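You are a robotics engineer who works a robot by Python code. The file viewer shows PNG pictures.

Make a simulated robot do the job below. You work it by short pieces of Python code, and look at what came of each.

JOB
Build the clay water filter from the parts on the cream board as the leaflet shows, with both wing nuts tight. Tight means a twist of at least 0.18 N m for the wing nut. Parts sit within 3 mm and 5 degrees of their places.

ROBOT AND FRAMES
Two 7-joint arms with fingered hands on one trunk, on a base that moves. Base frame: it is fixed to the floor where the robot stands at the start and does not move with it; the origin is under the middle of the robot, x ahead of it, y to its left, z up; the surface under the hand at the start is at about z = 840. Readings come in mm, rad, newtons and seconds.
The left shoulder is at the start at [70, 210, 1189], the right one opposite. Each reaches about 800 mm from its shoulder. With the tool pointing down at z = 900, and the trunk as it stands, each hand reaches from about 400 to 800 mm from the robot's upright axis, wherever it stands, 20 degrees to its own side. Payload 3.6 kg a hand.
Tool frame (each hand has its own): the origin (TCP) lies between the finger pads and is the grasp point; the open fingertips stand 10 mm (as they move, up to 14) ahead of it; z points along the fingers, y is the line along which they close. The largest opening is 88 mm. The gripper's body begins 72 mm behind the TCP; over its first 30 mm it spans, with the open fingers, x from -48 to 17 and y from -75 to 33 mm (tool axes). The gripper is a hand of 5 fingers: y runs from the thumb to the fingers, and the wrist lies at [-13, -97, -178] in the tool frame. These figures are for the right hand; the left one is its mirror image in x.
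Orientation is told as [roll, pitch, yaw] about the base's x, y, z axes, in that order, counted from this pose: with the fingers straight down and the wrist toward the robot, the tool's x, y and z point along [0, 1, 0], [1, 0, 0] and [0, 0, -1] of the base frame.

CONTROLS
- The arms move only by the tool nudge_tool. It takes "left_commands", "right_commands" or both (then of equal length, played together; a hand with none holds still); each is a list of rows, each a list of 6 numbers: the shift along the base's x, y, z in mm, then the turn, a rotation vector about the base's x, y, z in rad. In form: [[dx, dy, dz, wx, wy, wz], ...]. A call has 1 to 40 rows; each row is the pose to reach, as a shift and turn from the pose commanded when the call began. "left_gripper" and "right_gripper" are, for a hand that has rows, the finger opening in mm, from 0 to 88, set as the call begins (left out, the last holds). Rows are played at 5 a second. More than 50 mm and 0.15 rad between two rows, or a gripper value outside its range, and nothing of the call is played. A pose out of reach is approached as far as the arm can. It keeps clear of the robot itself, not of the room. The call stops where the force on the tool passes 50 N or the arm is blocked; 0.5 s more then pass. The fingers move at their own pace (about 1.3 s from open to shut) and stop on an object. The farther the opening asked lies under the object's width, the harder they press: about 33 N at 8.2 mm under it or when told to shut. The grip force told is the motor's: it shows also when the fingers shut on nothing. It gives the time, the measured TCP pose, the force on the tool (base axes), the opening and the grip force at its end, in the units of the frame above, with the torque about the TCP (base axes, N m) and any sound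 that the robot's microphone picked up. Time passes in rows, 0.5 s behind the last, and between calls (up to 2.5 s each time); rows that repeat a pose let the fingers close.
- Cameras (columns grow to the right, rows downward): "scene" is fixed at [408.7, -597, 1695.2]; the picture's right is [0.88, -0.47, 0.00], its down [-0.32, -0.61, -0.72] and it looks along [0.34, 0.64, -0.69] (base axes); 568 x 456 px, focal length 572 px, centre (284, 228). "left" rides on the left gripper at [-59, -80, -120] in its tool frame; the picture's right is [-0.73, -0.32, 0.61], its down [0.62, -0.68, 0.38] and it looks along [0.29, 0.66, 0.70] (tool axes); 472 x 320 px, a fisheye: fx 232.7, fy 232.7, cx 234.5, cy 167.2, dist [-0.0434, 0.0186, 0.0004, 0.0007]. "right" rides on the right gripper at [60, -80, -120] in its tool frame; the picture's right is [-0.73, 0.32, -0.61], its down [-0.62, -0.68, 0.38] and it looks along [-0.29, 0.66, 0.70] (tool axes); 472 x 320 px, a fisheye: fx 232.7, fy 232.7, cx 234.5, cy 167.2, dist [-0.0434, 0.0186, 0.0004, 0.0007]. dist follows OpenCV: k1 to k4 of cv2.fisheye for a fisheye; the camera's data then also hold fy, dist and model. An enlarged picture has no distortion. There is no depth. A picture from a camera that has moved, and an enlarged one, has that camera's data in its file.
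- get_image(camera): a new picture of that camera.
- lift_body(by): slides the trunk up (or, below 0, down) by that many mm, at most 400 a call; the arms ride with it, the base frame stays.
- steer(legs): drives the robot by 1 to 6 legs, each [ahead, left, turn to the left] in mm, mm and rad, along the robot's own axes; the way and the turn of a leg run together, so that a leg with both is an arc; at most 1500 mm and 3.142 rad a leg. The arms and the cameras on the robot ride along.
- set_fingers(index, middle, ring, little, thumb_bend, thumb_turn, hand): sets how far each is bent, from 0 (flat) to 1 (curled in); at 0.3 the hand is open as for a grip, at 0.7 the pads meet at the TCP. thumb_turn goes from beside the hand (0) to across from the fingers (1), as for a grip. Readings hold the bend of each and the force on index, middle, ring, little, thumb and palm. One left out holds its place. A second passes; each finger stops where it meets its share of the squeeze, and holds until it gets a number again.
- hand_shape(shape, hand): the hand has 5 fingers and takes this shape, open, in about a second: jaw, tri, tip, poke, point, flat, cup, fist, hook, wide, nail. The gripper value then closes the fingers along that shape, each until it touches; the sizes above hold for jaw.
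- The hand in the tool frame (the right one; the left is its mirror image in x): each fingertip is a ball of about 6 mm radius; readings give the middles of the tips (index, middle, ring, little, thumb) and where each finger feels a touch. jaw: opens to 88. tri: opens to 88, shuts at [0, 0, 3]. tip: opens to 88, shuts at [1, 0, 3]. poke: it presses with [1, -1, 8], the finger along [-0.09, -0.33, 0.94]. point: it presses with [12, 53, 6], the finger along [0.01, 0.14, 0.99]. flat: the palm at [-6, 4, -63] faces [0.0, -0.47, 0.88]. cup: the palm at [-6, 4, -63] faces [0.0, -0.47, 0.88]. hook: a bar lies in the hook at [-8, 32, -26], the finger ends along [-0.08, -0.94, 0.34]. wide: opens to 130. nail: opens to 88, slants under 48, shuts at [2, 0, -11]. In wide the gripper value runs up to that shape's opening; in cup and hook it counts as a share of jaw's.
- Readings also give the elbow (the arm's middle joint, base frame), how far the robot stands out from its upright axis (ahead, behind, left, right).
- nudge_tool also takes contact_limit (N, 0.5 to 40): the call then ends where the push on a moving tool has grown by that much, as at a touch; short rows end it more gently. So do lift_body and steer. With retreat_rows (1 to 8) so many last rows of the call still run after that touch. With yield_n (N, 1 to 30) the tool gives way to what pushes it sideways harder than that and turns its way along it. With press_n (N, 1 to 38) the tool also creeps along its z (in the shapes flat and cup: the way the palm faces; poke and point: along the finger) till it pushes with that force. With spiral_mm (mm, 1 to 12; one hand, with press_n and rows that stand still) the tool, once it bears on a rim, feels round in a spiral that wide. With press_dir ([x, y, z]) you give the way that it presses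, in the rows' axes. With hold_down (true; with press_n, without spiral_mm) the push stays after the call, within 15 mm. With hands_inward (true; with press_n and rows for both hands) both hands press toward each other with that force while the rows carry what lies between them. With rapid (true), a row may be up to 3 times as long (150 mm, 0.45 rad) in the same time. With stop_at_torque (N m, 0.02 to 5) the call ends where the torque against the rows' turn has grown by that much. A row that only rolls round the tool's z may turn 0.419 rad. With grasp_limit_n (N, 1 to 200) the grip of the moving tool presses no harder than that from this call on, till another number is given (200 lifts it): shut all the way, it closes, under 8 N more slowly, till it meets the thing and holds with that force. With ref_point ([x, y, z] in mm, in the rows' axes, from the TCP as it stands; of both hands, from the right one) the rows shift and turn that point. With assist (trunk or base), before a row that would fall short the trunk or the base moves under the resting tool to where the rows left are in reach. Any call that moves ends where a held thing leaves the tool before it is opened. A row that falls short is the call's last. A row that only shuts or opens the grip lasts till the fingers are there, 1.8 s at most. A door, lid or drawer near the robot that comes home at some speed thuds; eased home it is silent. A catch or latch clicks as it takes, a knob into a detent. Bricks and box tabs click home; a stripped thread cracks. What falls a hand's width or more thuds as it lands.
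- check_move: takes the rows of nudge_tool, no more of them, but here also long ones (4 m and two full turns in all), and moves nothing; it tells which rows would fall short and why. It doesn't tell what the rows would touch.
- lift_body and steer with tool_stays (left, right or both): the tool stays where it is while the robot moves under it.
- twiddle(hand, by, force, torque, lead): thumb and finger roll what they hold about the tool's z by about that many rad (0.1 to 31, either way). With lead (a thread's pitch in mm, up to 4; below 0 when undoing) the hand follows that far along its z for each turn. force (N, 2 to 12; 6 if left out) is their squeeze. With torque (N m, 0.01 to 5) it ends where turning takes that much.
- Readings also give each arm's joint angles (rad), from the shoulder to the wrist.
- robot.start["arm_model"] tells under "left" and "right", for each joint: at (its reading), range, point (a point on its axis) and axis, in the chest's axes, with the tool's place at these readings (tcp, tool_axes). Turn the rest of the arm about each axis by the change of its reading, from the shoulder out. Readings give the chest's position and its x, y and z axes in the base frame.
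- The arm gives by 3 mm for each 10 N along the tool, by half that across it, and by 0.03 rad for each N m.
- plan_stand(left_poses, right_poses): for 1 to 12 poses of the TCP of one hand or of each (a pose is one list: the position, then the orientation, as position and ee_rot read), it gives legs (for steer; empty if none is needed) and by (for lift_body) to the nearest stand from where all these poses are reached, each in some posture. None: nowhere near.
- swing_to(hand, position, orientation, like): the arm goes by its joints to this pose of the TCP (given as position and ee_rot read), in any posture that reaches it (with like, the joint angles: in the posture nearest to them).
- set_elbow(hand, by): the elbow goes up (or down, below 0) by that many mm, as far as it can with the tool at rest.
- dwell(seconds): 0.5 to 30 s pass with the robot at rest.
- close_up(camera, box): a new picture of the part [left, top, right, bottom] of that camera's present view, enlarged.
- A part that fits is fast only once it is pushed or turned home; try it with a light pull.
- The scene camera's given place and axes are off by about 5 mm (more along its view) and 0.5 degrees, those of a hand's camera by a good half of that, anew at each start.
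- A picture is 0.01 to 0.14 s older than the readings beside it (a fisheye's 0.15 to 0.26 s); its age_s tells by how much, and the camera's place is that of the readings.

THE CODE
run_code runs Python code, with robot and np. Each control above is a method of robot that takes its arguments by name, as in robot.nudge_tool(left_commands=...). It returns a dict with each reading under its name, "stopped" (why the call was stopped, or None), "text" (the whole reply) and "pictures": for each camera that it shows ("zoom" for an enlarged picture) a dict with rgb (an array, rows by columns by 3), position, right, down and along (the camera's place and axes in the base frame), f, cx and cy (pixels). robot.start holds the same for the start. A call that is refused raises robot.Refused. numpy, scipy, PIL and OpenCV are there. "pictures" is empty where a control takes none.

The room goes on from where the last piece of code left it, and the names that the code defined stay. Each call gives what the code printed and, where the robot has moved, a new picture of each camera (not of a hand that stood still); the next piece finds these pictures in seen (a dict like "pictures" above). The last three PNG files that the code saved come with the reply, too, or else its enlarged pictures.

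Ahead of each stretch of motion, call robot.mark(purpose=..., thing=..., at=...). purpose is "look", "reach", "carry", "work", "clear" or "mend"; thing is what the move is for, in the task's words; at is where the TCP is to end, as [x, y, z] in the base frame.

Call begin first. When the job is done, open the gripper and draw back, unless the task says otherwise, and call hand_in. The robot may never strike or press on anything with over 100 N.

Request:
begin()

```text
The code runs in /workdir/runs/start0.
time: 0.0
left_position: [516.7, 195.9, 1144.7]
left_ee_rot: [0.0, 0.002, 0.001]
left_contact_force: [-0.4, -0.1, 0.5]
left_moment: [-0.02, 0.0, 0.0]
left_gripper_width: 87.7
left_grasp_force: 0.1
left_shape: jaw
left_bend: [0.3, 0.3, 0.3, 0.3, 0.3, 0.97]
left_finger forces: [0.0, 0.0, 0.0, 0.0, 0.0, 0.1]
left_fingertips: [[-5.1, 48.3, 1.7], [8.7, 49.8, 2.3], [23.5, 50.2, 0.5], [36.1, 49.0, -15.5], [-0.2, -50.8, 0.5]]
left_joint angles: [1.979, 0.96, -1.614, 2.0, 1.344, -1.412, 1.063]
left_elbow: [255.3, 444.4, 1266.4]
right_position: [506.3, -249.6, 1246.3]
right_ee_rot: [0.0, 0.001, -0.001]
right_contact_force: [-0.4, 0.4, 0.0]
right_moment: [-0.03, -0.03, 0.01]
right_gripper_width: 87.8
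right_grasp_force: 0.0
right_shape: jaw
right_bend: [0.3, 0.3, 0.3, 0.3, 0.3, 0.97]
right_finger forces: [0.0, 0.0, 0.1, 0.0, 0.1, 0.0]
right_fingertips: [[4.7, 49.0, 1.8], [-9.0, 49.4, 2.9], [-22.7, 50.3, 0.1], [-36.4, 47.5, -16.1], [0.6, -50.1, 1.3]]
right_joint angles: [-0.328, 2.321, 0.707, 1.817, 1.89, -1.11, 0.749]
right_elbow: [162.1, -422.0, 1393.2]
trunk travel left (down, up): [-725.0, 215.0]
robot x, y, heading: [0.9, -3.0, -0.0]
stands out: [581.0, 267.0, 510.0, 501.0]
chest position: [3.1, -0.5, 1188.9]
chest axes: [[1.0, 0.0, -0.0025], [0.0, 1.0, 0.0], [0.0025, 0.0, 1.0]]
at 0 s; pictures: scene, right, left
```

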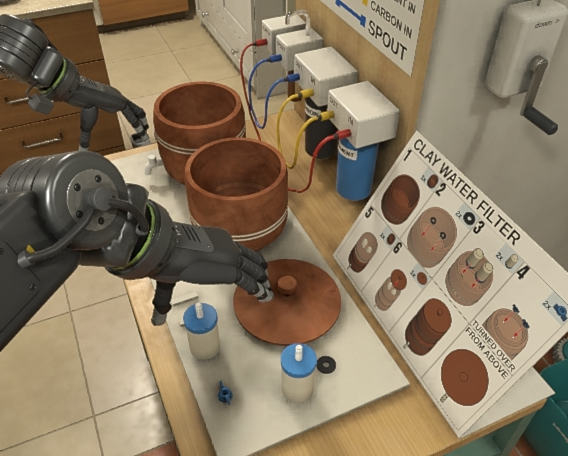

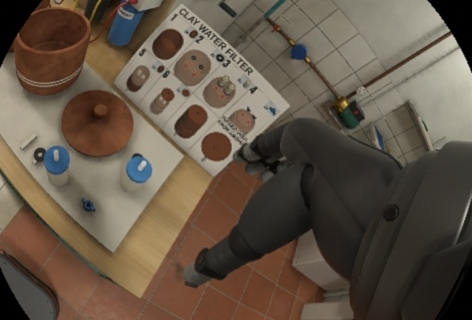

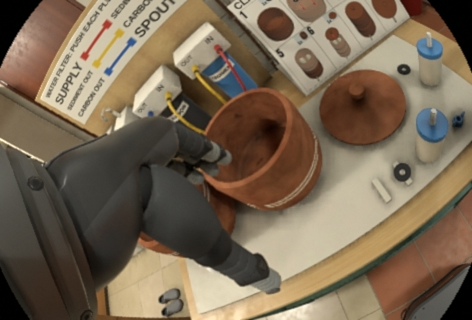

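```python
import numpy as np
from PIL import Image
def save(p,name):
    Image.fromarray(np.asarray(p['rgb']).astype(np.uint8)).save(name)
r=robot.close_up(camera='scene',box=[330,125,568,440]); z=r['pictures']['zoom']; print(z['rgb'].shape, {k:v for k,v in z.items() if k!='rgb'}); save(z,'leaf.png')
r=robot.close_up(camera='scene',box=[345,160,465,285]); save(r['pictures']['zoom'],'leaf1.png')
r=robot.close_up(camera='scene',box=[440,230,568,365]); save(r['pictures']['zoom'],'leaf2.png')
print(robot.start.keys())
print(robot.start['arm_model'])
```

```text
(456, 568, 3) {'position': array([ 408.7, -597. , 1695.2]), 'right': array([ 0.8838, -0.4679,  0.    ]), 'down': array([-0.3247, -0.6133, -0.72  ]), 'along': array([ 0.3369,  0.6364, -0.694 ]), 'f': 828.0, 'cx': 156.9, 'cy': 149.1, 'age_s': 0.049}
dict_keys(['stopped', 'text', 'time', 'left_position', 'left_ee_rot', 'left_contact_force', 'left_moment', 'left_gripper_width', 'left_grasp_force', 'left_shape', 'left_bend', 'left_finger forces', 'left_fingertips', 'left_joint angles', 'left_elbow', 'right_position', 'right_ee_rot', 'right_contact_force', 'right_moment', 'right_gripper_width', 'right_grasp_force', 'right_shape', 'right_bend', 'right_finger forces', 'right_fingertips', 'right_joint angles', 'right_elbow', 'trunk travel left (down, up)', 'robot x, y, heading', 'stands out', 'chest position', 'chest axes', 'pictures', 'arm_model'])
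{'left': {'at': [1.97938, 0.95993, -1.61495, 1.99997, 1.34425, -1.41249, 1.06203], 'range': [[-1.15192, 2.96706], [-0.40143, 2.56563], [-2.56563, 2.56563], [0.03491, 2.51327], [-2.86234, 2.86234], [-1.41372, 1.41372], [-3.00197, 3.00197]], 'point': [[67.1, 142.4, 0.3], [67.1, 210.3, 0.3], [115.5, 285.7, 21.4], [250.7, 444.9, 78.9], [318.6, 379.3, 103.9], [413.6, 208.7, 136.6], [446.8, 208.7, 92.7]], 'axis': [[0.0, -1.0, 0.0], [-0.3995, 0.0, 0.9167], [-0.5258, -0.8191, -0.2291], [0.3659, 0.0253, -0.9303], [-0.4794, 0.8619, -0.1651], [-0.6951, -0.4878, -0.5281], [-0.6046, -0.0007, 0.7965]], 'slides': [False, False, False, False, False, False, False], 'tcp': [511.1, 196.2, -40.9], 'tool_axes': [[-0.0011, 1.0, 0.0001], [1.0, 0.0011, 0.0035], [0.0035, 0.0001, -1.0]]}, 'right': {'at': [-0.3283, 2.32146, 0.70773, 1.81741, 1.89054, -1.10951, 0.74857], 'range': [[-1.15192, 2.96706], [-0.40143, 2.56563], [-2.56563, 2.56563], [0.03491, 2.51327], [-2.86234, 2.86234], [-1.41372, 1.41372], [-3.00197, 3.00197]], 'point': [[67.1, -142.3, 0.3], [67.1, -210.3, 0.3], [87.2, -277.5, 59.8], [159.5, -421.7, 204.6], [245.7, -382.4, 228.3], [402.6, -261.9, 236.8], [435.9, -261.9, 193.1]], 'axis': [[0.0, -1.0, 0.0], [-0.9474, 0.0, 0.3201], [0.2184, -0.7312, 0.6463], [-0.438, 0.5184, 0.7345], [0.7923, 0.6086, 0.043], [0.5409, -0.7332, 0.4121], [0.6054, -0.0007, -0.7959]], 'slides': [False, False, False, False, False, False, False], 'tcp': [500.3, -249.4, 59.5], 'tool_axes': [[0.0011, 1.0, 0.0], [1.0, -0.0011, 0.0046], [0.0046, 0.0, -1.0]]}}
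at 0 s; pictures: leaf.png, leaf1.png, leaf2.png
```

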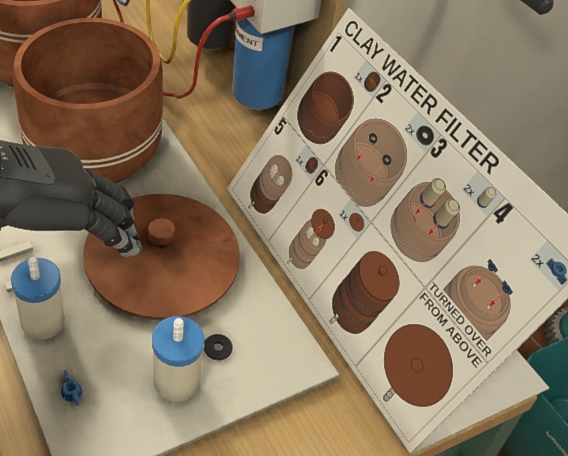

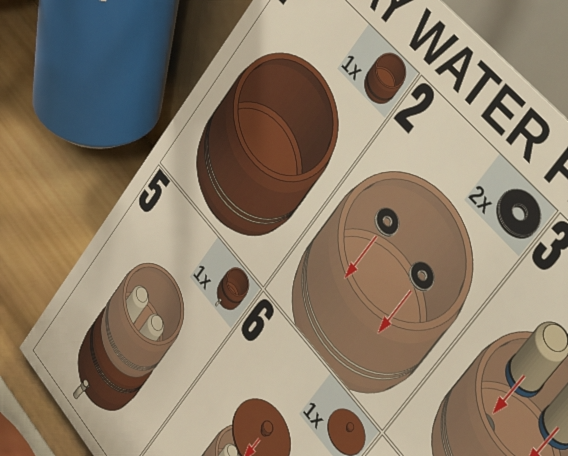

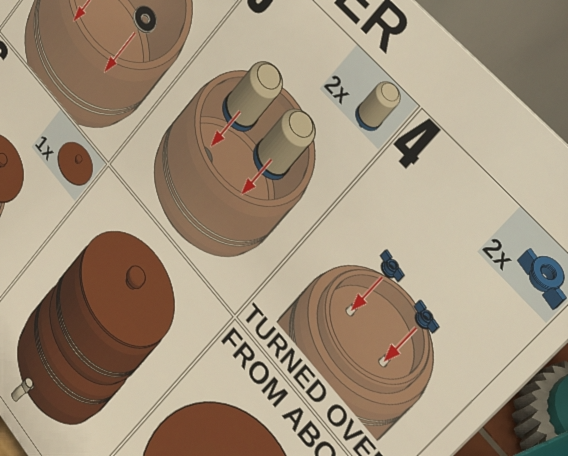

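```python
import cv2
def zoom(cam,box,name=None):
    r=robot.close_up(camera=cam,box=box); z=r['pictures']['zoom']
    if name: save(z,name)
    return z
z=zoom('scene',[335,215,435,330],'a.png')
z=zoom('scene',[150,280,350,430],'b.png')
z=zoom('scene',[130,70,300,260],'c.png')
```

```text
at 0 s; pictures: a.png, b.png, c.png
```

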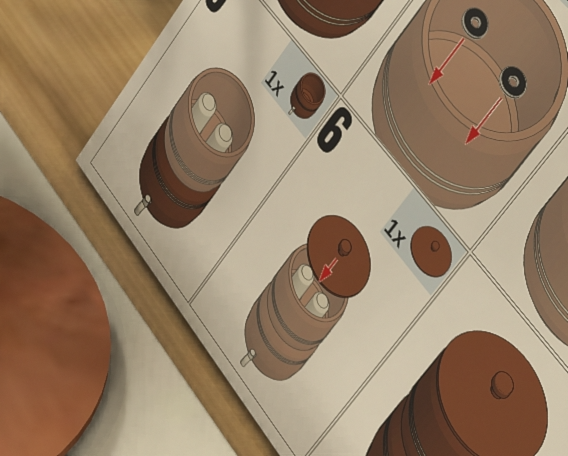

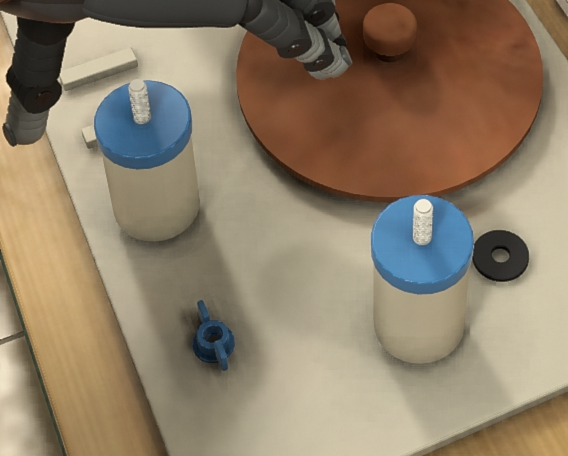

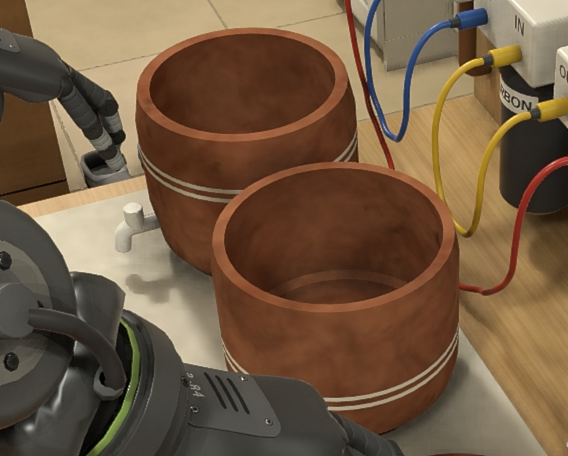

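```python
z=zoom('left',[350,20,472,220],'a.png')
z=zoom('left',[190,70,340,220],'b.png')
z=zoom('right',[0,90,170,240],'c.png')
for k,v in robot.start['pictures'].items(): print(k,{a:b for a,b in v.items() if a!='rgb'})
```

```text
scene {'position': array([ 408.7, -597. , 1695.2]), 'right': array([ 0.8838, -0.4679,  0.    ]), 'down': array([-0.3247, -0.6133, -0.72  ]), 'along': array([ 0.3369,  0.6364, -0.694 ]), 'f': 571.9, 'cx': 284.0, 'cy': 228.0, 'age_s': 0.049}
right {'position': array([ 428.5, -189.8, 1364.8]), 'right': array([ 0.3219, -0.7267,  0.607 ]), 'down': array([-0.6829, -0.6222, -0.3829]), 'along': array([ 0.6558, -0.2913, -0.6965]), 'f': 232.7, 'cx': 234.5, 'cy': 167.2, 'fy': 232.7, 'dist': array([-0.0434,  0.0186,  0.0004,  0.0007]), 'model': 'fisheye', 'age_s': 0.243}
left {'position': array([ 436.8,  137.8, 1264.8]), 'right': array([-0.3237, -0.726 , -0.6068]), 'down': array([-0.682 ,  0.6236, -0.3822]), 'along': array([ 0.6559,  0.2901, -0.6969]), 'f': 232.7, 'cx': 234.5, 'cy': 167.2, 'fy': 232.7, 'dist': array([-0.0434,  0.0186,  0.0004,  0.0007]), 'model': 'fisheye', 'age_s': 0.175}
at 0 s; pictures: a.png, b.png, c.png
```

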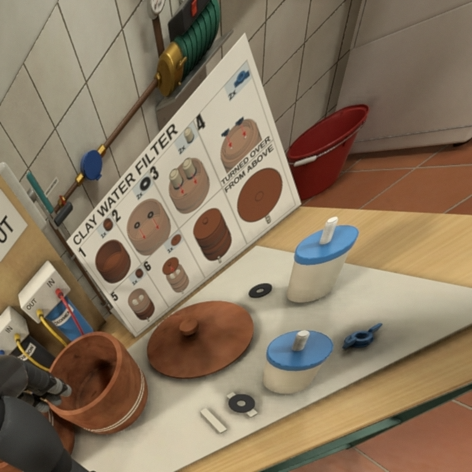

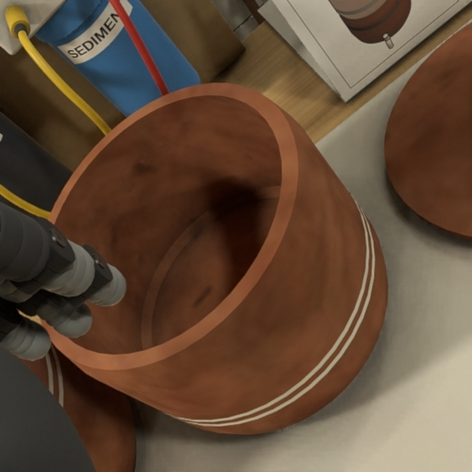

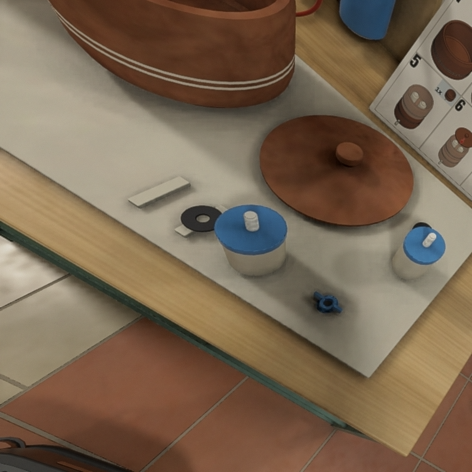

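```python
def ray(p,u,v):
    if p.get('model')=='fisheye':
        K=np.array([[p['f'],0,p['cx']],[0,p['fy'],p['cy']],[0,0,1.]])
        xy=cv2.fisheye.undistortPoints(np.array([[[u,v]]],float),K,np.array(p['dist'],float).reshape(4,1))[0,0]
        x,y=xy
    else:
        x=(u-p['cx'])/p['f']; y=(v-p['cy'])/p['f']
    d=x*np.array(p['right'])+y*np.array(p['down'])+np.array(p['along'])
    return np.array(p['position'],float), d/np.linalg.norm(d)
def onz(p,u,v,z):
    o,d=ray(p,u,v); return o+d*(z-o[2])/d[2]
def proj(p,X):
    X=np.atleast_2d(np.array(X,float))-np.array(p['position'])
    c=np.stack([X@np.array(p['right']),X@np.array(p['down']),X@np.array(p['along'])],1)
    if p.get('model')=='fisheye':
        r=np.hypot(c[:,0],c[:,1]); th=np.arctan2(r,c[:,2]); k=p['dist']
        td=th*(1+k[0]*th**2+k[1]*th**4+k[2]*th**6+k[3]*th**8)
        s=td/np.maximum(r,1e-9)
        return np.stack([p['cx']+p['f']*c[:,0]*s,p['cy']+p['fy']*c[:,1]*s],1)
    return np.stack([p['cx']+p['f']*c[:,0]/c[:,2],p['cy']+p['f']*c[:,1]/c[:,2]],1)
def tri(*obs):
    A=np.zeros((3,3));b=np.zeros(3);R=[]
    for p,u,v in obs:
        o,d=ray(p,u,v);M=np.eye(3)-np.outer(d,d);A+=M;b+=M@o;R.append((o,M))
    X=np.linalg.solve(A,b)
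    return X,[round(float(np.linalg.norm(M@(X-o))),2) for o,M in R]
np.set_printoptions(precision=2,suppress=True,linewidth=160)
z1=zoom('left',[170,190,400,320],'a.png')
z2=zoom('right',[0,0,130,130],'b.png')
z3=zoom('scene',[95,120,215,240],'c.png')
for z in (z1,z2,z3): print({a:b for a,b in z.items() if a!='rgb'},z['rgb'].shape)
```

```text
{'position': array([ 436.8,  137.8, 1264.8]), 'right': array([-0.32, -0.73, -0.61]), 'down': array([-0.68,  0.62, -0.38]), 'along': array([ 0.66,  0.29, -0.7 ]), 'f': 321.5, 'cx': 110.8, 'cy': 53.0, 'age_s': 0.175} (472, 472, 3)
{'position': array([ 428.5, -189.8, 1364.8]), 'right': array([ 0.32, -0.73,  0.61]), 'down': array([-0.68, -0.62, -0.38]), 'along': array([ 0.66, -0.29, -0.7 ]), 'f': 239.6, 'cx': 513.8, 'cy': 513.8, 'age_s': 0.243} (472, 472, 3)
{'position': array([ 408.7, -597. , 1695.2]), 'right': array([ 0.88, -0.47,  0.  ]), 'down': array([-0.32, -0.61, -0.72]), 'along': array([ 0.34,  0.64, -0.69]), 'f': 2173.4, 'cx': 774.2, 'cy': 410.4, 'age_s': 0.049} (456, 568, 3)
at 0 s; pictures: a.png, b.png, c.png
```

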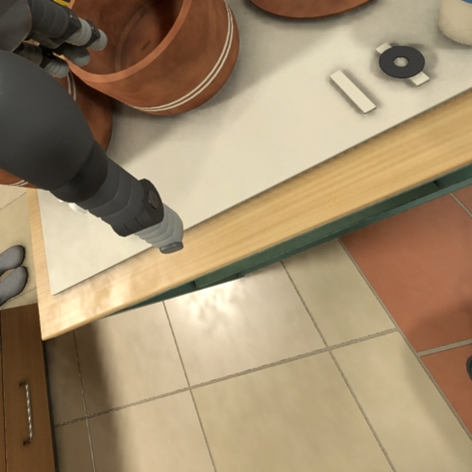

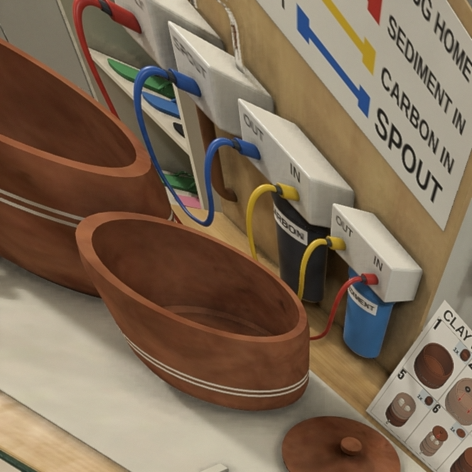

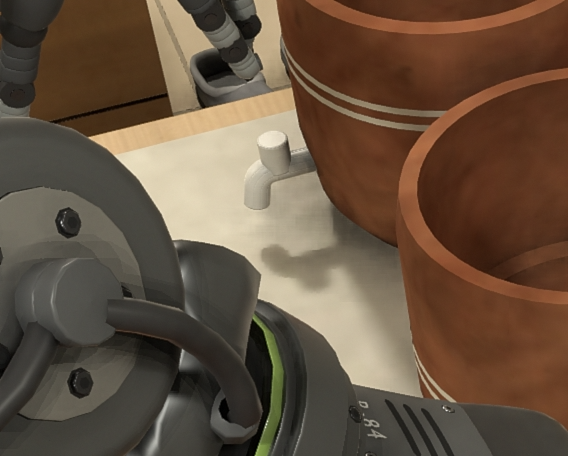

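```python
def mosaic(cam,boxes):
    return [zoom(cam,b) for b in boxes]
def ortho(pics,z,xr,yr,res=1.0):
    xs=np.arange(xr[1],xr[0],-res); ys=np.arange(yr[1],yr[0],-res)
    Y,X=np.meshgrid(ys,xs)
    P=np.stack([X.ravel(),Y.ravel(),np.full(X.size,z)],1)
    out=np.zeros(X.shape+(3,),np.uint8)
    for p in pics:
        uv=proj(p,P).astype(np.float32).reshape(X.shape+(2,))
        dep=((P-p['position'])@p['along']).reshape(X.shape)
        im=np.asarray(p['rgb']).astype(np.uint8)
        w=cv2.remap(im,uv[...,0],uv[...,1],cv2.INTER_LINEAR)
        m=(uv[...,0]>=0)&(uv[...,0]<=im.shape[1]-1)&(uv[...,1]>=0)&(uv[...,1]<=im.shape[0]-1)&(dep>0)
        out[m]=w[m]
    return out
def grid(out,xr,yr,res,step=50):
    out=out.copy()
    for x in np.arange(np.ceil(xr[0]/step)*step,xr[1],step):
        r=int(round((xr[1]-x)/res)); cv2.line(out,(0,r),(8,r),(255,255,0),1); cv2.putText(out,str(int(x)),(10,r+4),0,0.35,(255,255,0),1)
    for y in np.arange(np.ceil(yr[0]/step)*step,yr[1],step):
        c=int(round((yr[1]-y)/res)); cv2.line(out,(c,0),(c,8),(255,255,0),1); cv2.putText(out,str(int(y)),(c-12,20),0,0.35,(255,255,0),1)
    return out
S=robot.start['pictures']
xr=(350,950);yr=(-450,500)
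sp=[S['scene']]+mosaic('scene',[[u,v,u+190,v+152] for u in (60,240) for v in (60,180,304)])
Image.fromarray(grid(ortho(sp,843,xr,yr),xr,yr,1)).save('a.png')
Image.fromarray(grid(ortho([S['left']],843,xr,yr),xr,yr,1)).save('b.png')
Image.fromarray(grid(ortho([S['right']],843,xr,yr),xr,yr,1)).save('c.png')
```

```text
at 0 s; pictures: a.png, b.png, c.png
```

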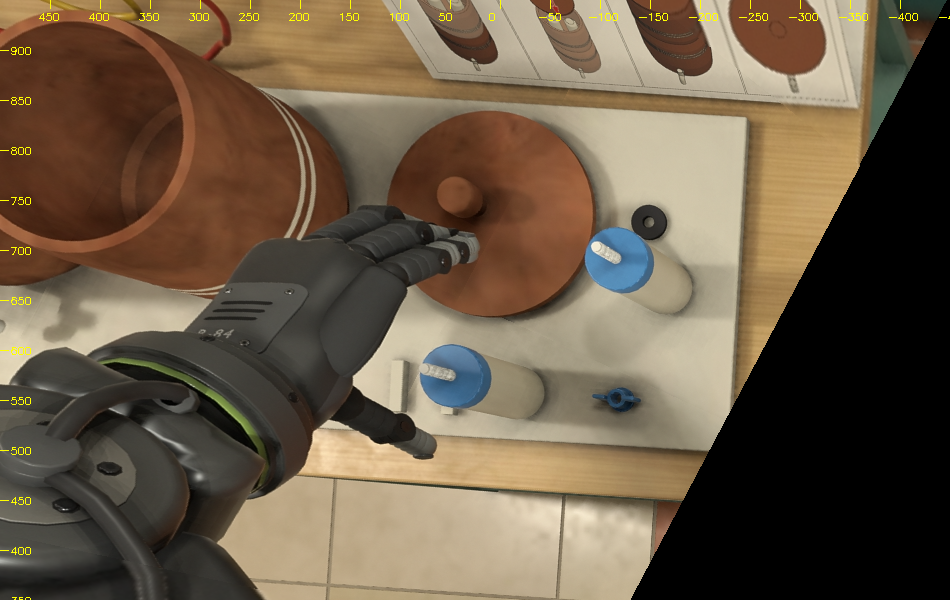

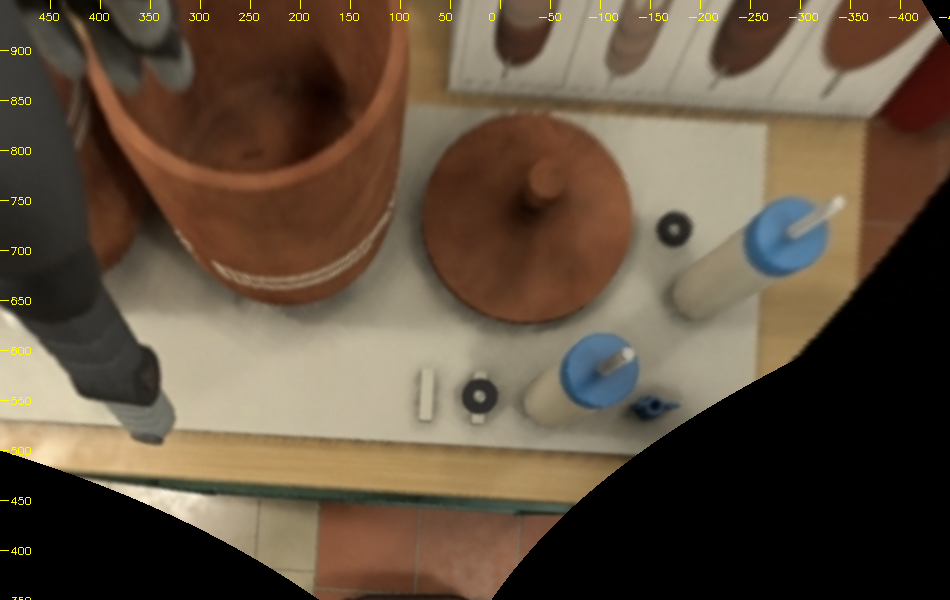

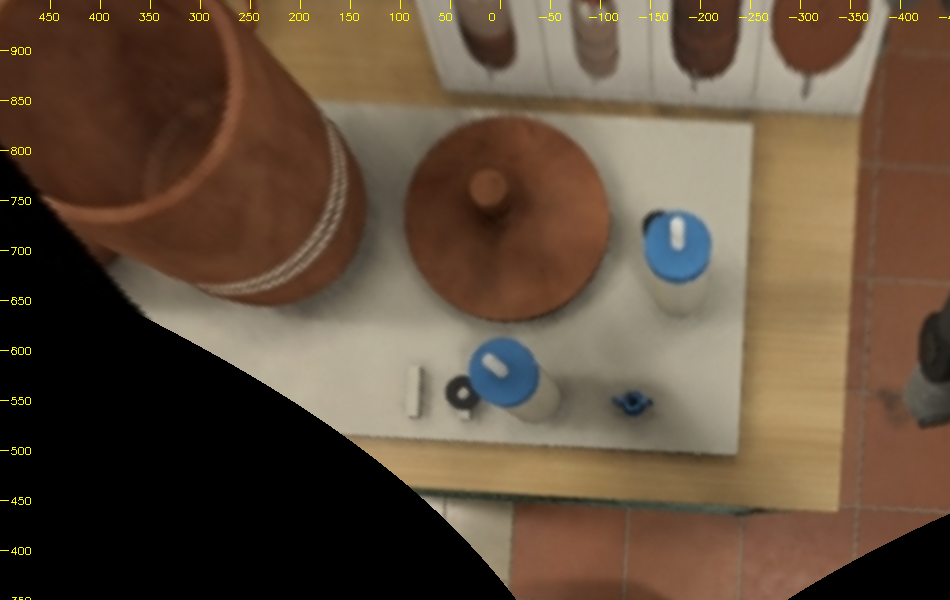

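```python
def zoom_at(cam,X,half,name=None,base=None):
    p=base if base is not None else cur[cam]
    u,v=proj(p,X)[0]
    W,H=(568,456) if cam=='scene' else (472,320)
    hw=half*(568/456 if cam=='scene' else 1); hh=half
    u=min(max(u,hw),W-hw); v=min(max(v,hh),H-hh)
    return zoom(cam,[int(round(u-hw)),int(round(v-hh)),int(round(u+hw)),int(round(v+hh))],name)
cur=dict(S)
A=zoom_at('scene',[640,-150,850],75,'a.png')
B=zoom_at('left',[640,-150,850],55,'b.png')
C=zoom_at('right',[640,-130,850],55,'c.png')
```

```text
at 0 s; pictures: a.png, b.png, c.png
```

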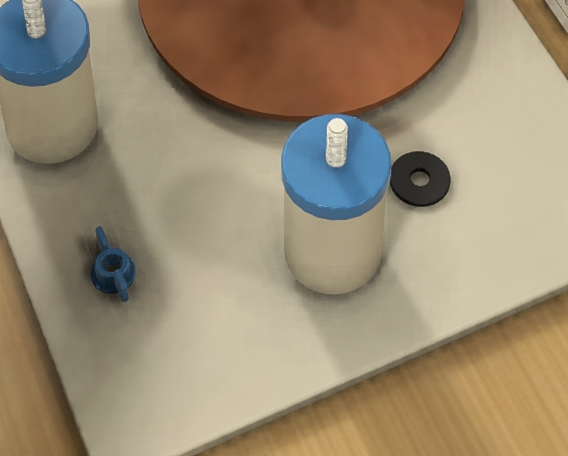

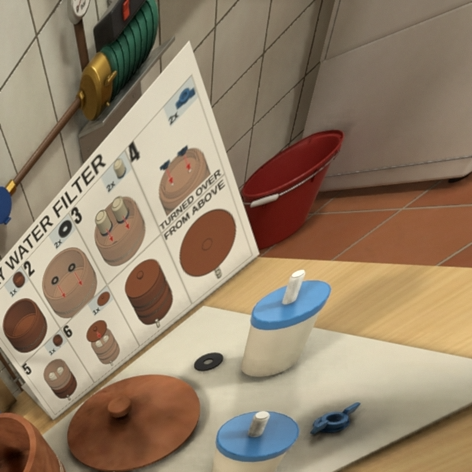

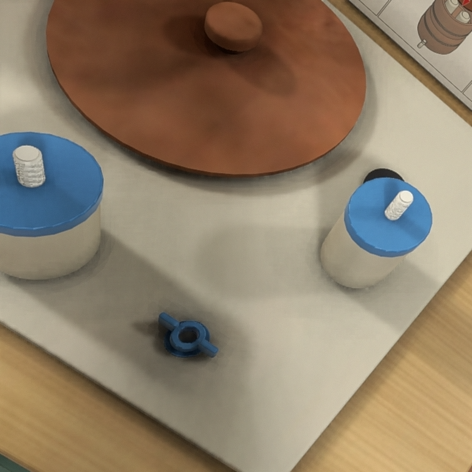

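```python
print('nut top',tri((A,114,261),(B,335,417),(C,189,335)))
print('candle R stem tip',tri((A,337,125),(B,298,273),(C,406,197)))
print('candle R stem base',tri((A,336,161),(B,290,302),(C,393,213)))
print('washer R',tri((A,420,177),(B,208,361)))
print('candle L stem base',tri((A,36,31),(B,256,433),(C,32,180)))
print('knob',tri((B,120,403),(C,234,22)))
A2=zoom_at('scene',[570,20,900],65,'a.png')
B2=zoom_at('left',[555,20,870],36,'b.png')
C2=zoom_at('right',[555,20,870],36,'c.png')
```

```text
nut top (array([ 542.43, -135.59,  873.72]), [6.58, 5.58, 2.09])
candle R stem tip (array([ 649.09, -181.14,  982.73]), [6.45, 4.29, 2.21])
candle R stem base (array([ 649.03, -181.24,  952.14]), [6.38, 6.08, 0.73])
washer R (array([ 714.93, -160.96,  862.19]), [6.3, 6.3])
candle L stem base (array([546.96, -40.36, 955.19]), [6.71, 5.25, 3.25])
knob (array([713.67, -18.38, 915.79]), [1.01, 1.01])
at 0 s; pictures: a.png, b.png, c.png
```

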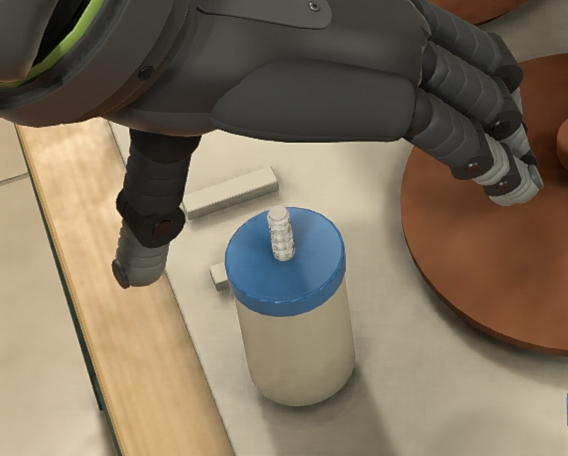

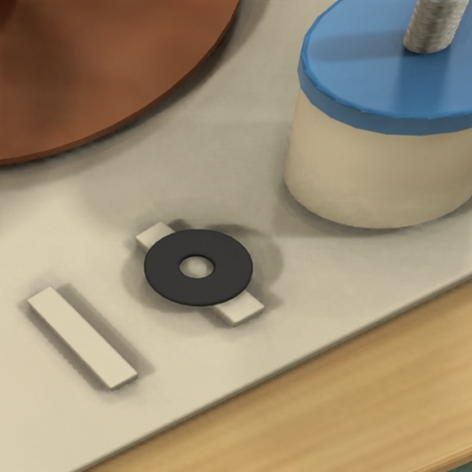

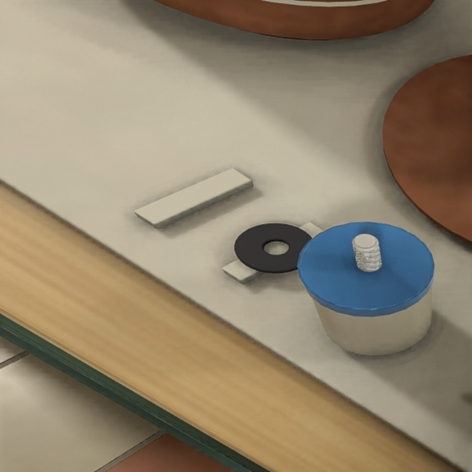

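```python
tiles=mosaic('scene',[[u,v,u+95,v+76] for u in (328,400,473) for v in (125,195,265,335,380)])
# homography from leaflet corners in the scene picture
src=np.float32([[416,131],[590,277],[459,437],[333,257]])
W,H=1500,1000
Hm=cv2.getPerspectiveTransform(np.float32([[0,0],[W,0],[W,H],[0,H]]),src)
gx,gy=np.meshgrid(np.arange(W),np.arange(H))
q=cv2.perspectiveTransform(np.stack([gx,gy],-1).reshape(-1,1,2).astype(np.float32),Hm).reshape(H,W,2)
out=np.zeros((H,W,3),np.uint8)
s0=S['scene']
for t in tiles:
    u=(q[...,0]-s0['cx'])/s0['f']*t['f']+t['cx']; v=(q[...,1]-s0['cy'])/s0['f']*t['f']+t['cy']
    w=cv2.remap(np.asarray(t['rgb']).astype(np.uint8),u.astype(np.float32),v.astype(np.float32),cv2.INTER_LINEAR)
    m=(u>=0)&(u<=567)&(v>=0)&(v<=455); out[m]=w[m]
Image.fromarray(out).save('leaflet.png')
```

```text
at 0 s; pictures: leaflet.png
```

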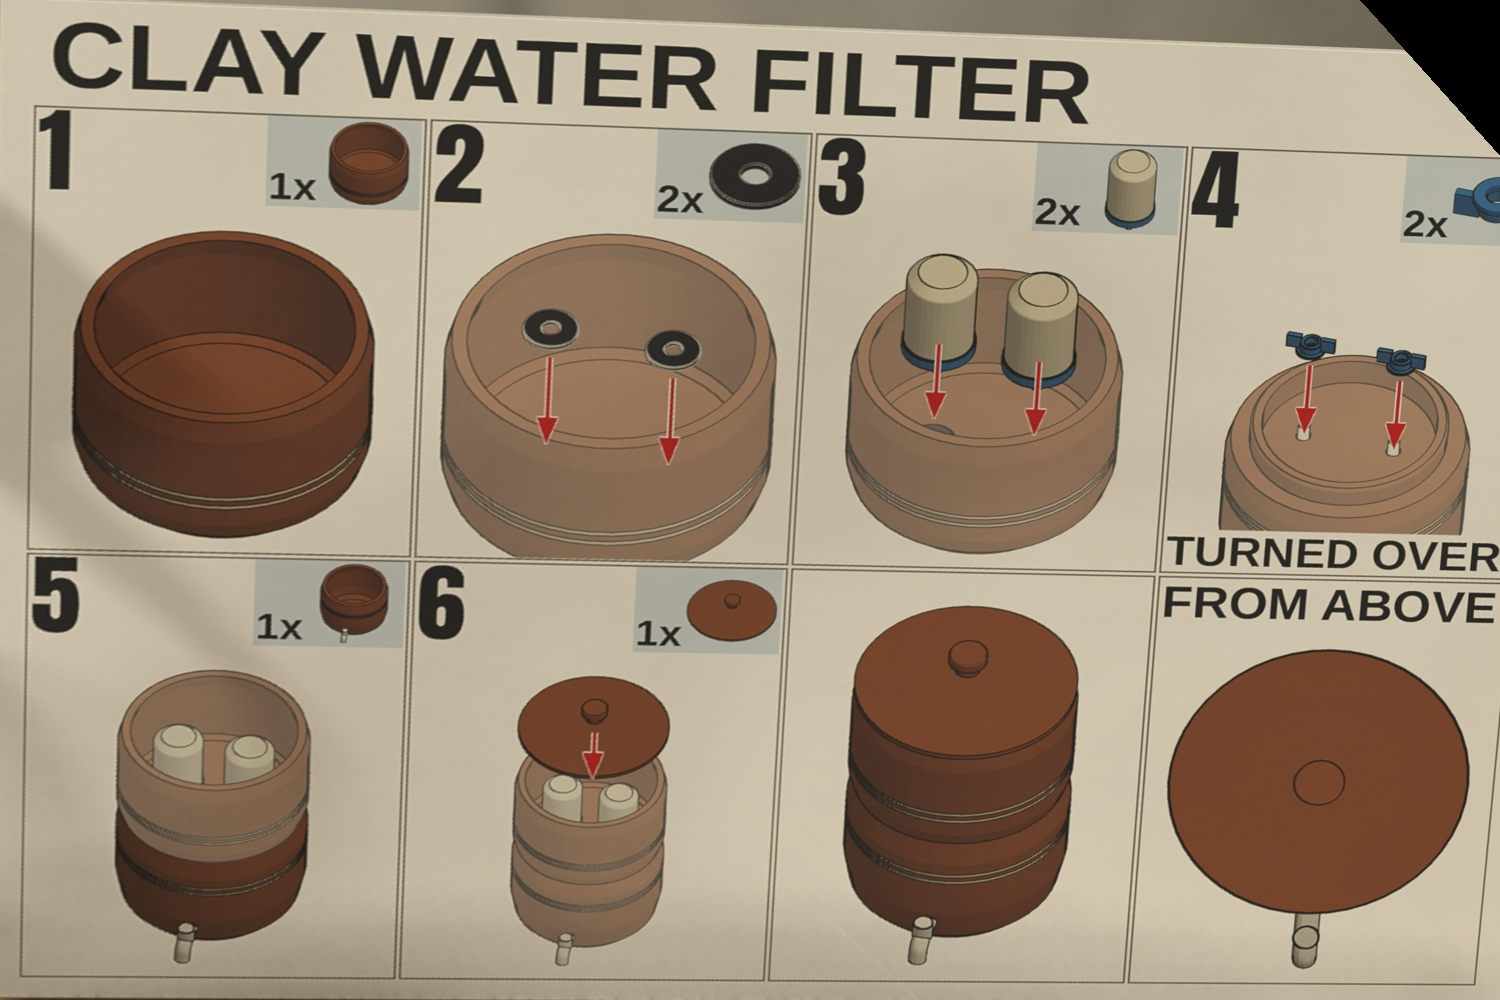

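```python
from scipy.optimize import least_squares
from scipy.spatial.transform import Rotation as Rot
from scipy.ndimage import map_coordinates, gaussian_filter
P1=zoom('scene',[165,130,315,255],'a.png')
P2=zoom('scene',[135,72,275,190],'b.png')
P3=zoom('left',[195,80,335,220],'c.png')
P4=zoom('right',[8,2,100,100],'d.png')
```

```text
at 0 s; pictures: b.png, c.png, d.png
```

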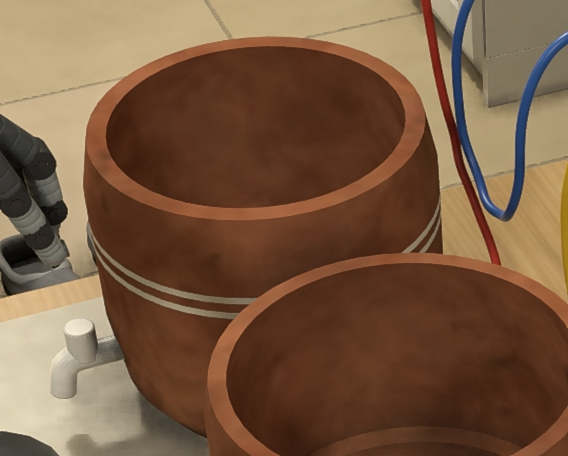

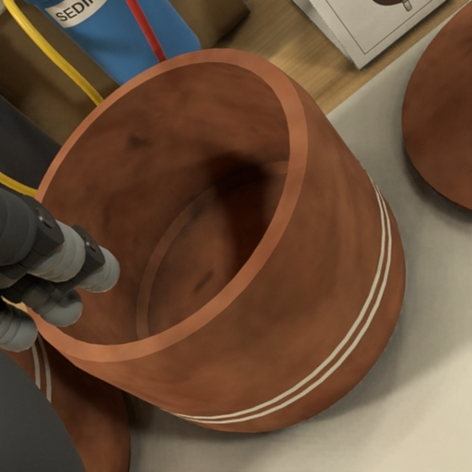

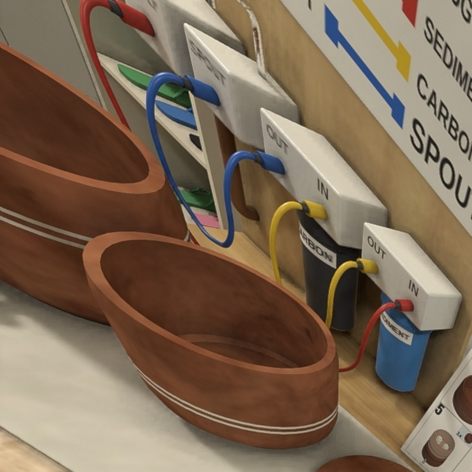

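```python
def circ(c,r,n=180,axis=(0,0,1)):
    a=np.array(axis,float);a/=np.linalg.norm(a)
    e1=np.cross([0,1,0],a) if abs(a[1])<0.9 else np.cross([1,0,0],a); e1/=np.linalg.norm(e1); e2=np.cross(a,e1)
    t=np.linspace(0,2*np.pi,n,endpoint=False)
    return np.array(c,float)+r*(np.outer(np.cos(t),e1)+np.outer(np.sin(t),e2))
def draw(p,curves,name,scale=2,pts=None):
    im=cv2.resize(np.asarray(p['rgb']).astype(np.uint8),None,fx=scale,fy=scale,interpolation=cv2.INTER_CUBIC)
    cols=[(0,255,0),(0,255,255),(255,255,0),(255,0,255),(255,255,255),(255,80,80)]
    for i,c in enumerate(curves):
        uv=proj(p,c)
        for u,v in uv:
            if abs(u)<5000 and abs(v)<5000: cv2.circle(im,(int(round((u+.5)*scale-.5)),int(round((v+.5)*scale-.5))),1,cols[i%6],-1)
    if pts is not None:
        for u,v in pts: cv2.circle(im,(int(round((u+.5)*scale-.5)),int(round((v+.5)*scale-.5))),2,(255,0,0),-1)
    Image.fromarray(im).save(name)
def fit_circle_px(obs,x0,fixz=None,fixr=None):
    # obs: list of (pic, Nx2 pixel points)
    def res(x):
        c=[x[0],x[1],x[2] if fixz is None else fixz]; r=x[3] if fixr is None else fixr
        out=[]
        for p,P in obs:
            for u,v in P:
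                q=onz(p,u,v,c[2]); out.append(np.hypot(q[0]-c[0],q[1]-c[1])-r)
        return np.array(out)
    s=least_squares(res,x0,loss='soft_l1',f_scale=0.5); return s.x,np.sqrt(np.mean(s.fun**2))
in3=[(210,62),(260,77),(283,110),(290,150),(280,200),(250,255),(200,310),(150,337),(110,345),(75,338),(60,175),(100,120),(150,79)]
in4=[(101,262),(115,245),(140,240),(200,252),(260,280),(305,310),(326,345),(318,364),(290,367),(230,358),(170,331),(120,298)]
in2u=[(226,380),(240,335),(280,298),(340,272),(405,263),(470,268),(530,290),(240,420)]
in2l=[(106,135),(125,92),(180,58),(270,46),(340,55),(390,82),(406,118),(385,160),(330,194),(240,207),(170,198),(122,170)]
in4l=[(0,55),(50,84),(100,118),(140,155),(148,172),(130,183),(90,181),(40,165),(0,145)]
print(fit_circle_px([(P3,in3),(P4,in4)],[740,200,1000,90]))
print(fit_circle_px([(P3,in3),(P4,in4),(P2,in2u)],[740,200,1000,90]))
print(fit_circle_px([(P2,in2l),(P4,in4l)],[740,420,1000,90]))
```

```text
(array([ 724.36,  206.48, 1011.31,   85.53]), np.float64(1.6918897362993592))
(array([ 725.83,  207.81, 1010.87,   86.6 ]), np.float64(8.86368596407025))
(array([790.99, 570.01, 947.58,  94.74]), np.float64(7.83360447993994))
at 0 s; pictures: none, as the robot has not moved
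```

```python
def fit_rz(obs,c,x0):
    def res(x):
        return np.array([np.hypot(*(onz(p,u,v,x[0])[:2]-np.array(c[:2])))-x[1] for p,P in obs for u,v in P])
    s=least_squares(res,x0); return s.x,np.sqrt(np.mean(s.fun**2))
fl_out=[(137,330),(140,285),(160,240),(190,205),(215,186),(285,161)]
fl_in=[(149,330),(152,290),(170,250),(197,216),(220,197),(283,173)]
print(fit_rz([(P3,fl_out)],(724.4,206.5),[900,80]),fit_rz([(P3,fl_in)],(724.4,206.5),[900,80]))
print(onz(P3,203,281,895))
draw(P3,[circ([724.4,206.5,1011.3],85.5),circ([724.4,206.5,1011.3],96),circ([724.4,206.5,895],78)],'a.png')
AM=robot.start['arm_model']
def fk(hand,q,chest=None,full=False):
    m=AM[hand]; R=np.eye(3); t=np.zeros(3); pts=[];axs=[]
    for i in range(7):
        a=np.array(m['axis'][i]);a=a/np.linalg.norm(a);p=np.array(m['point'][i])
        pts.append(R@p+t);axs.append(R@a)
        Ri=Rot.from_rotvec(a*(q[i]-m['at'][i])).as_matrix()
        t=t+R@(p-Ri@p); R=R@Ri
    P=R@np.array(m['tcp'])+t; Rt=R@np.array(m['tool_axes']).T
    if chest is not None:
        c,Rc=chest; P=Rc@P+c; Rt=Rc@Rt; pts=[Rc@x+c for x in pts]; axs=[Rc@x for x in axs]
    return (P,Rt,np.array(pts),np.array(axs)) if full else (P,Rt)
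R0=np.array([[0,1,0],[1,0,0],[0,0,-1.]]).T
def rpy2R(r): return Rot.from_euler('xyz',r).as_matrix()@R0
def R2rpy(R): return Rot.from_matrix(R@R0.T).as_euler('xyz')
st=robot.start
def chest_of(s): return np.array(s['chest position']),np.array(s['chest axes']).T
for h in ('left','right'):
    P,Rt,pts,axs=fk(h,st[h+'_joint angles'],chest_of(st),True); print(P,st[h+'_position'],R2rpy(Rt)); print(pts)
    print('wrist in tool',Rt.T@(pts[5]-P),'axis7',Rt.T@axs[6])
```

```text
(array([894.01,  93.21]), np.float64(1.3725352213252562)) (array([882.47,  90.7 ]), np.float64(0.9056139687630437))
[749.39 233.75 895.  ]
[ 514.19  195.52 1146.96] [516.7, 195.9, 1144.7] [-0. -0.  0.]
[[  70.2   141.9  1189.03]
 [  70.2   209.8  1189.03]
 [ 118.66  285.2  1209.99]
 [ 254.    444.41 1267.12]
 [ 321.94  378.81 1292.01]
 [ 416.98  208.21 1324.6 ]
 [ 450.11  208.17 1280.65]]
wrist in tool [  12.62  -96.87 -177.84] axis7 [ 0.  -0.6 -0.8]
[ 503.62 -250.39 1247.13] [506.3, -249.6, 1246.3] [ 0. -0. -0.]
[[  70.2  -142.8  1189.03]
 [  70.2  -210.8  1189.03]
 [  90.42 -278.03 1248.46]
 [ 163.03 -422.31 1393.02]
 [ 249.32 -383.1  1416.52]
 [ 406.36 -262.75 1424.68]
 [ 439.54 -262.8  1380.9 ]]
wrist in tool [ -12.61  -96.87 -177.75] axis7 [-0.   0.6  0.8]
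at 0 s; pictures: a.png
```

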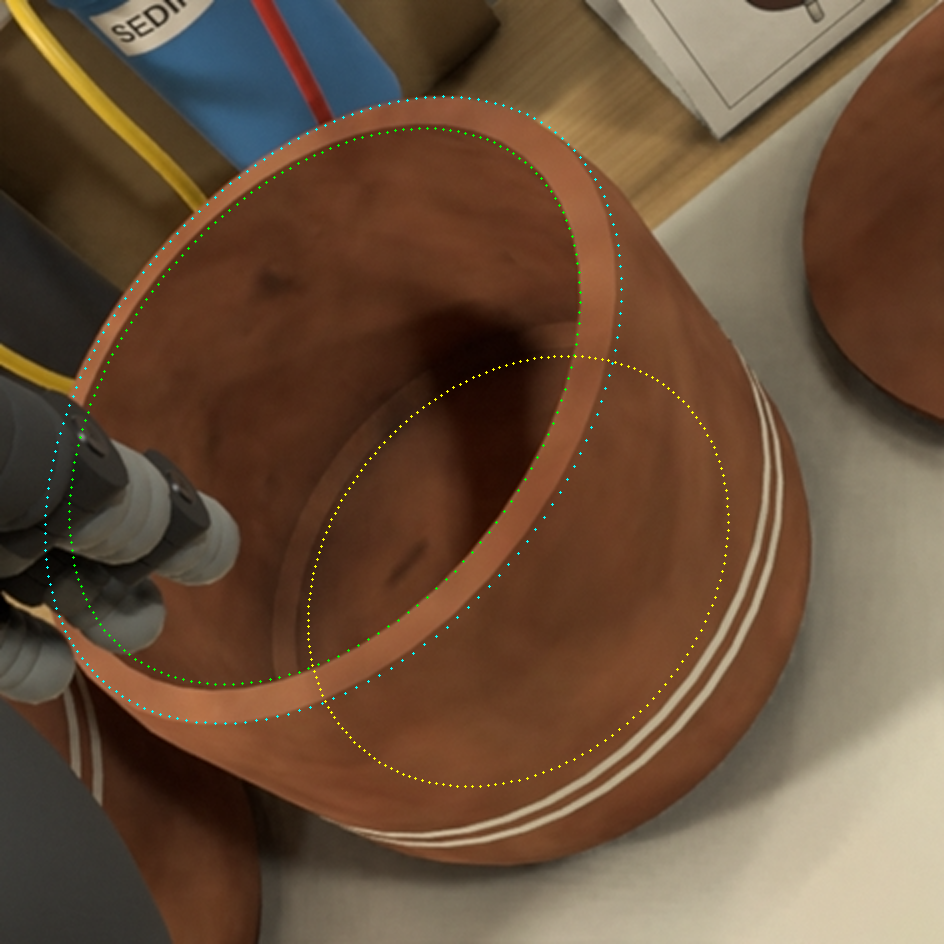

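```python
Z1=zoom('right',[0,190,170,320],'a.png')
Z2=zoom('left',[300,200,472,320],'b.png')
Z3=zoom('scene',[0,250,260,456],'c.png')
print(onz(S['right'],58,303,0),onz(S['right'],58,303,300),onz(S['right'],20,265,300),onz(S['left'],430,292,300))
```

```text
[ 160.74 -188.4     0.  ] [ 219.6  -188.71  300.  ] [248.95  29.58 300.  ] [236.26  54.65 300.  ]
at 0 s; pictures: a.png, b.png, c.png
```

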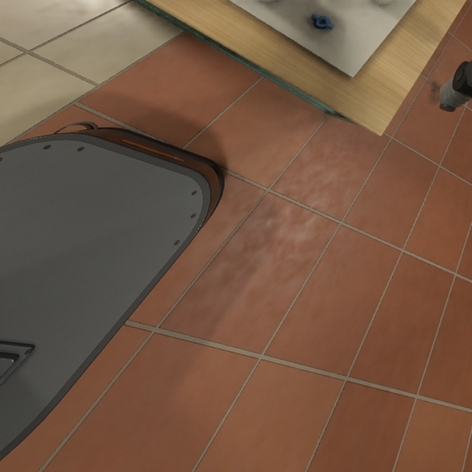

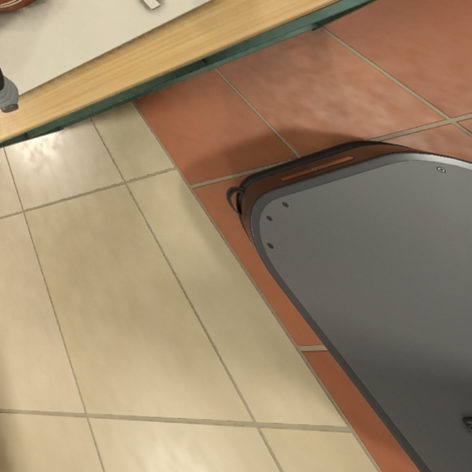

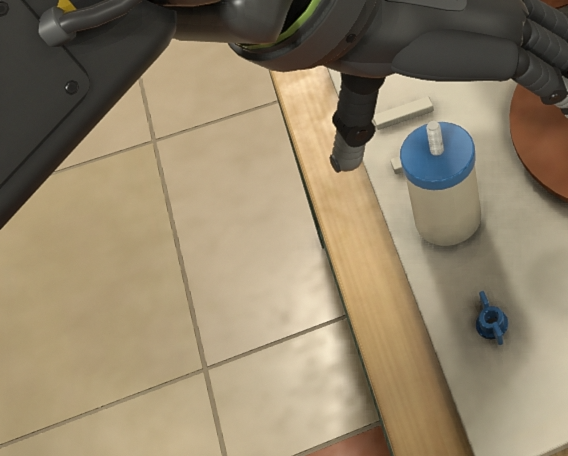

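```python
LOG=[]
def show(r,hands=('left','right')):
    global last
    last=r
    print('t',r['time'],'stopped:',r['stopped'])
    for h in hands:
        print(h,'pos',r[h+'_position'],'rot',r[h+'_ee_rot'],'F',r[h+'_contact_force'],'M',r[h+'_moment'],'w',r[h+'_gripper_width'],'gf',r[h+'_grasp_force'])
        print('   q',r[h+'_joint angles'],'ff',r[h+'_finger forces'])
    for k,v in r.get('pictures',{}).items(): cur[k]=v
    ex=[l for l in r['text'].split('\n') if not any(l.startswith(p) for p in ('left_','right_','time','trunk travel','robot x','stands out','chest'))]
    if ex: print('TEXT:',' | '.join(ex))
    LOG.append(r)
robot.mark(purpose='reach',thing='washers and upper pot',at=[636,-90,1246])
r=robot.steer(legs=[[130,160,0]])
show(r); print(r['robot x, y, heading'],r['chest position'])
```

```text
t 2.4 stopped: None
left pos [646.7, 354.7, 1146.6] rot [0.001, 0.002, -0.002] F [0.1, 0.4, 0.3] M [0.03, 0.0, -0.01] w 87.7 gf 0.1
   q [1.979, 0.96, -1.614, 2.0, 1.344, -1.412, 1.061] ff [0.1, 0.0, 0.0, 0.0, 0.0, 0.0]
right pos [634.0, -91.4, 1246.0] rot [0.0, 0.001, -0.003] F [-0.4, -0.7, -0.5] M [-0.03, 0.03, 0.0] w 87.8 gf 0.2
   q [-0.328, 2.321, 0.709, 1.817, 1.892, -1.11, 0.749] ff [0.1, 0.0, 0.1, 0.0, 0.0, 0.0]
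[129.3, 158.6, -0.004] [132.1, 160.0, 1189.8]
at 2 s; pictures: scene, right, left
```

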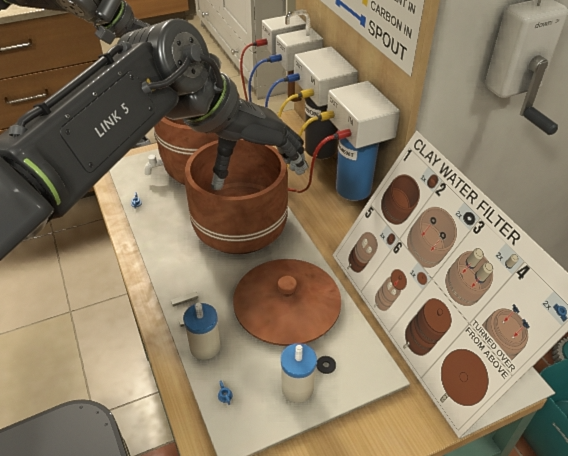

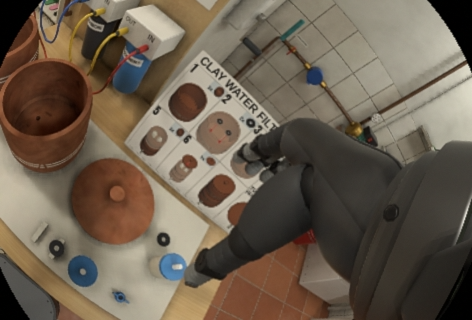

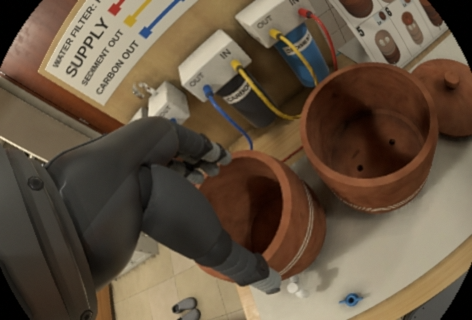

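```python
D1=zoom('left',[300,60,440,215],'a.png')
D2=zoom('left',[265,240,375,320],'b.png')
D3=zoom('scene',[100,140,195,216],'c.png')
```

```text
at 2 s; pictures: a.png, b.png, c.png
```

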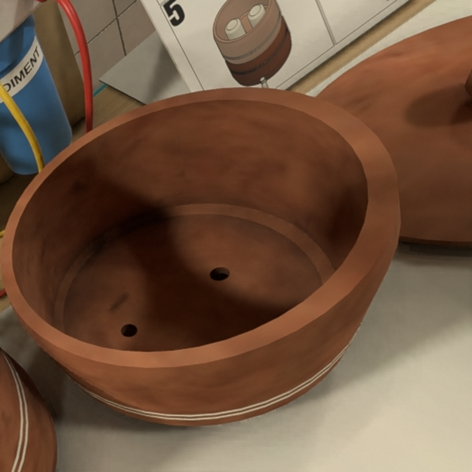

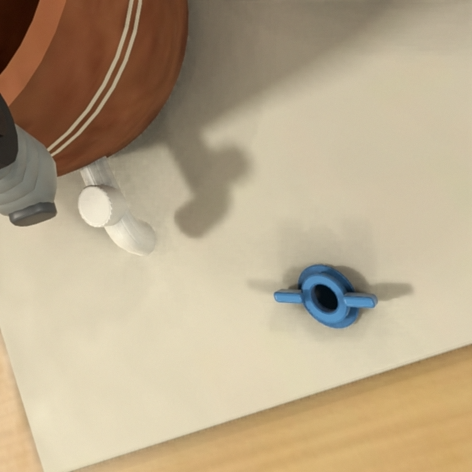

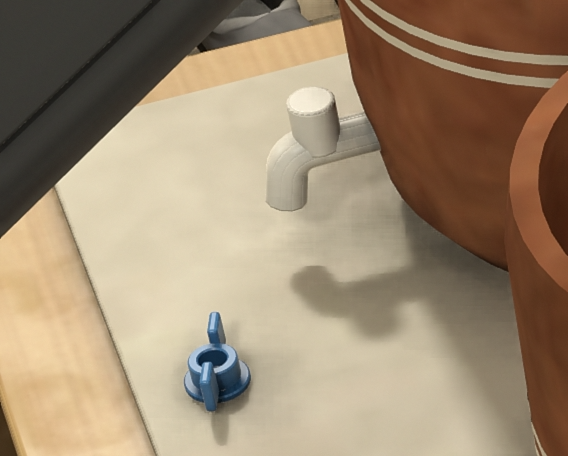

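```python
D4=zoom('right',[25,205,135,315],'a.png')
D5=zoom('right',[100,215,205,320],'b.png')
D6=zoom('right',[0,55,105,175],'c.png')
```

```text
at 2 s; pictures: a.png, b.png, c.png
```

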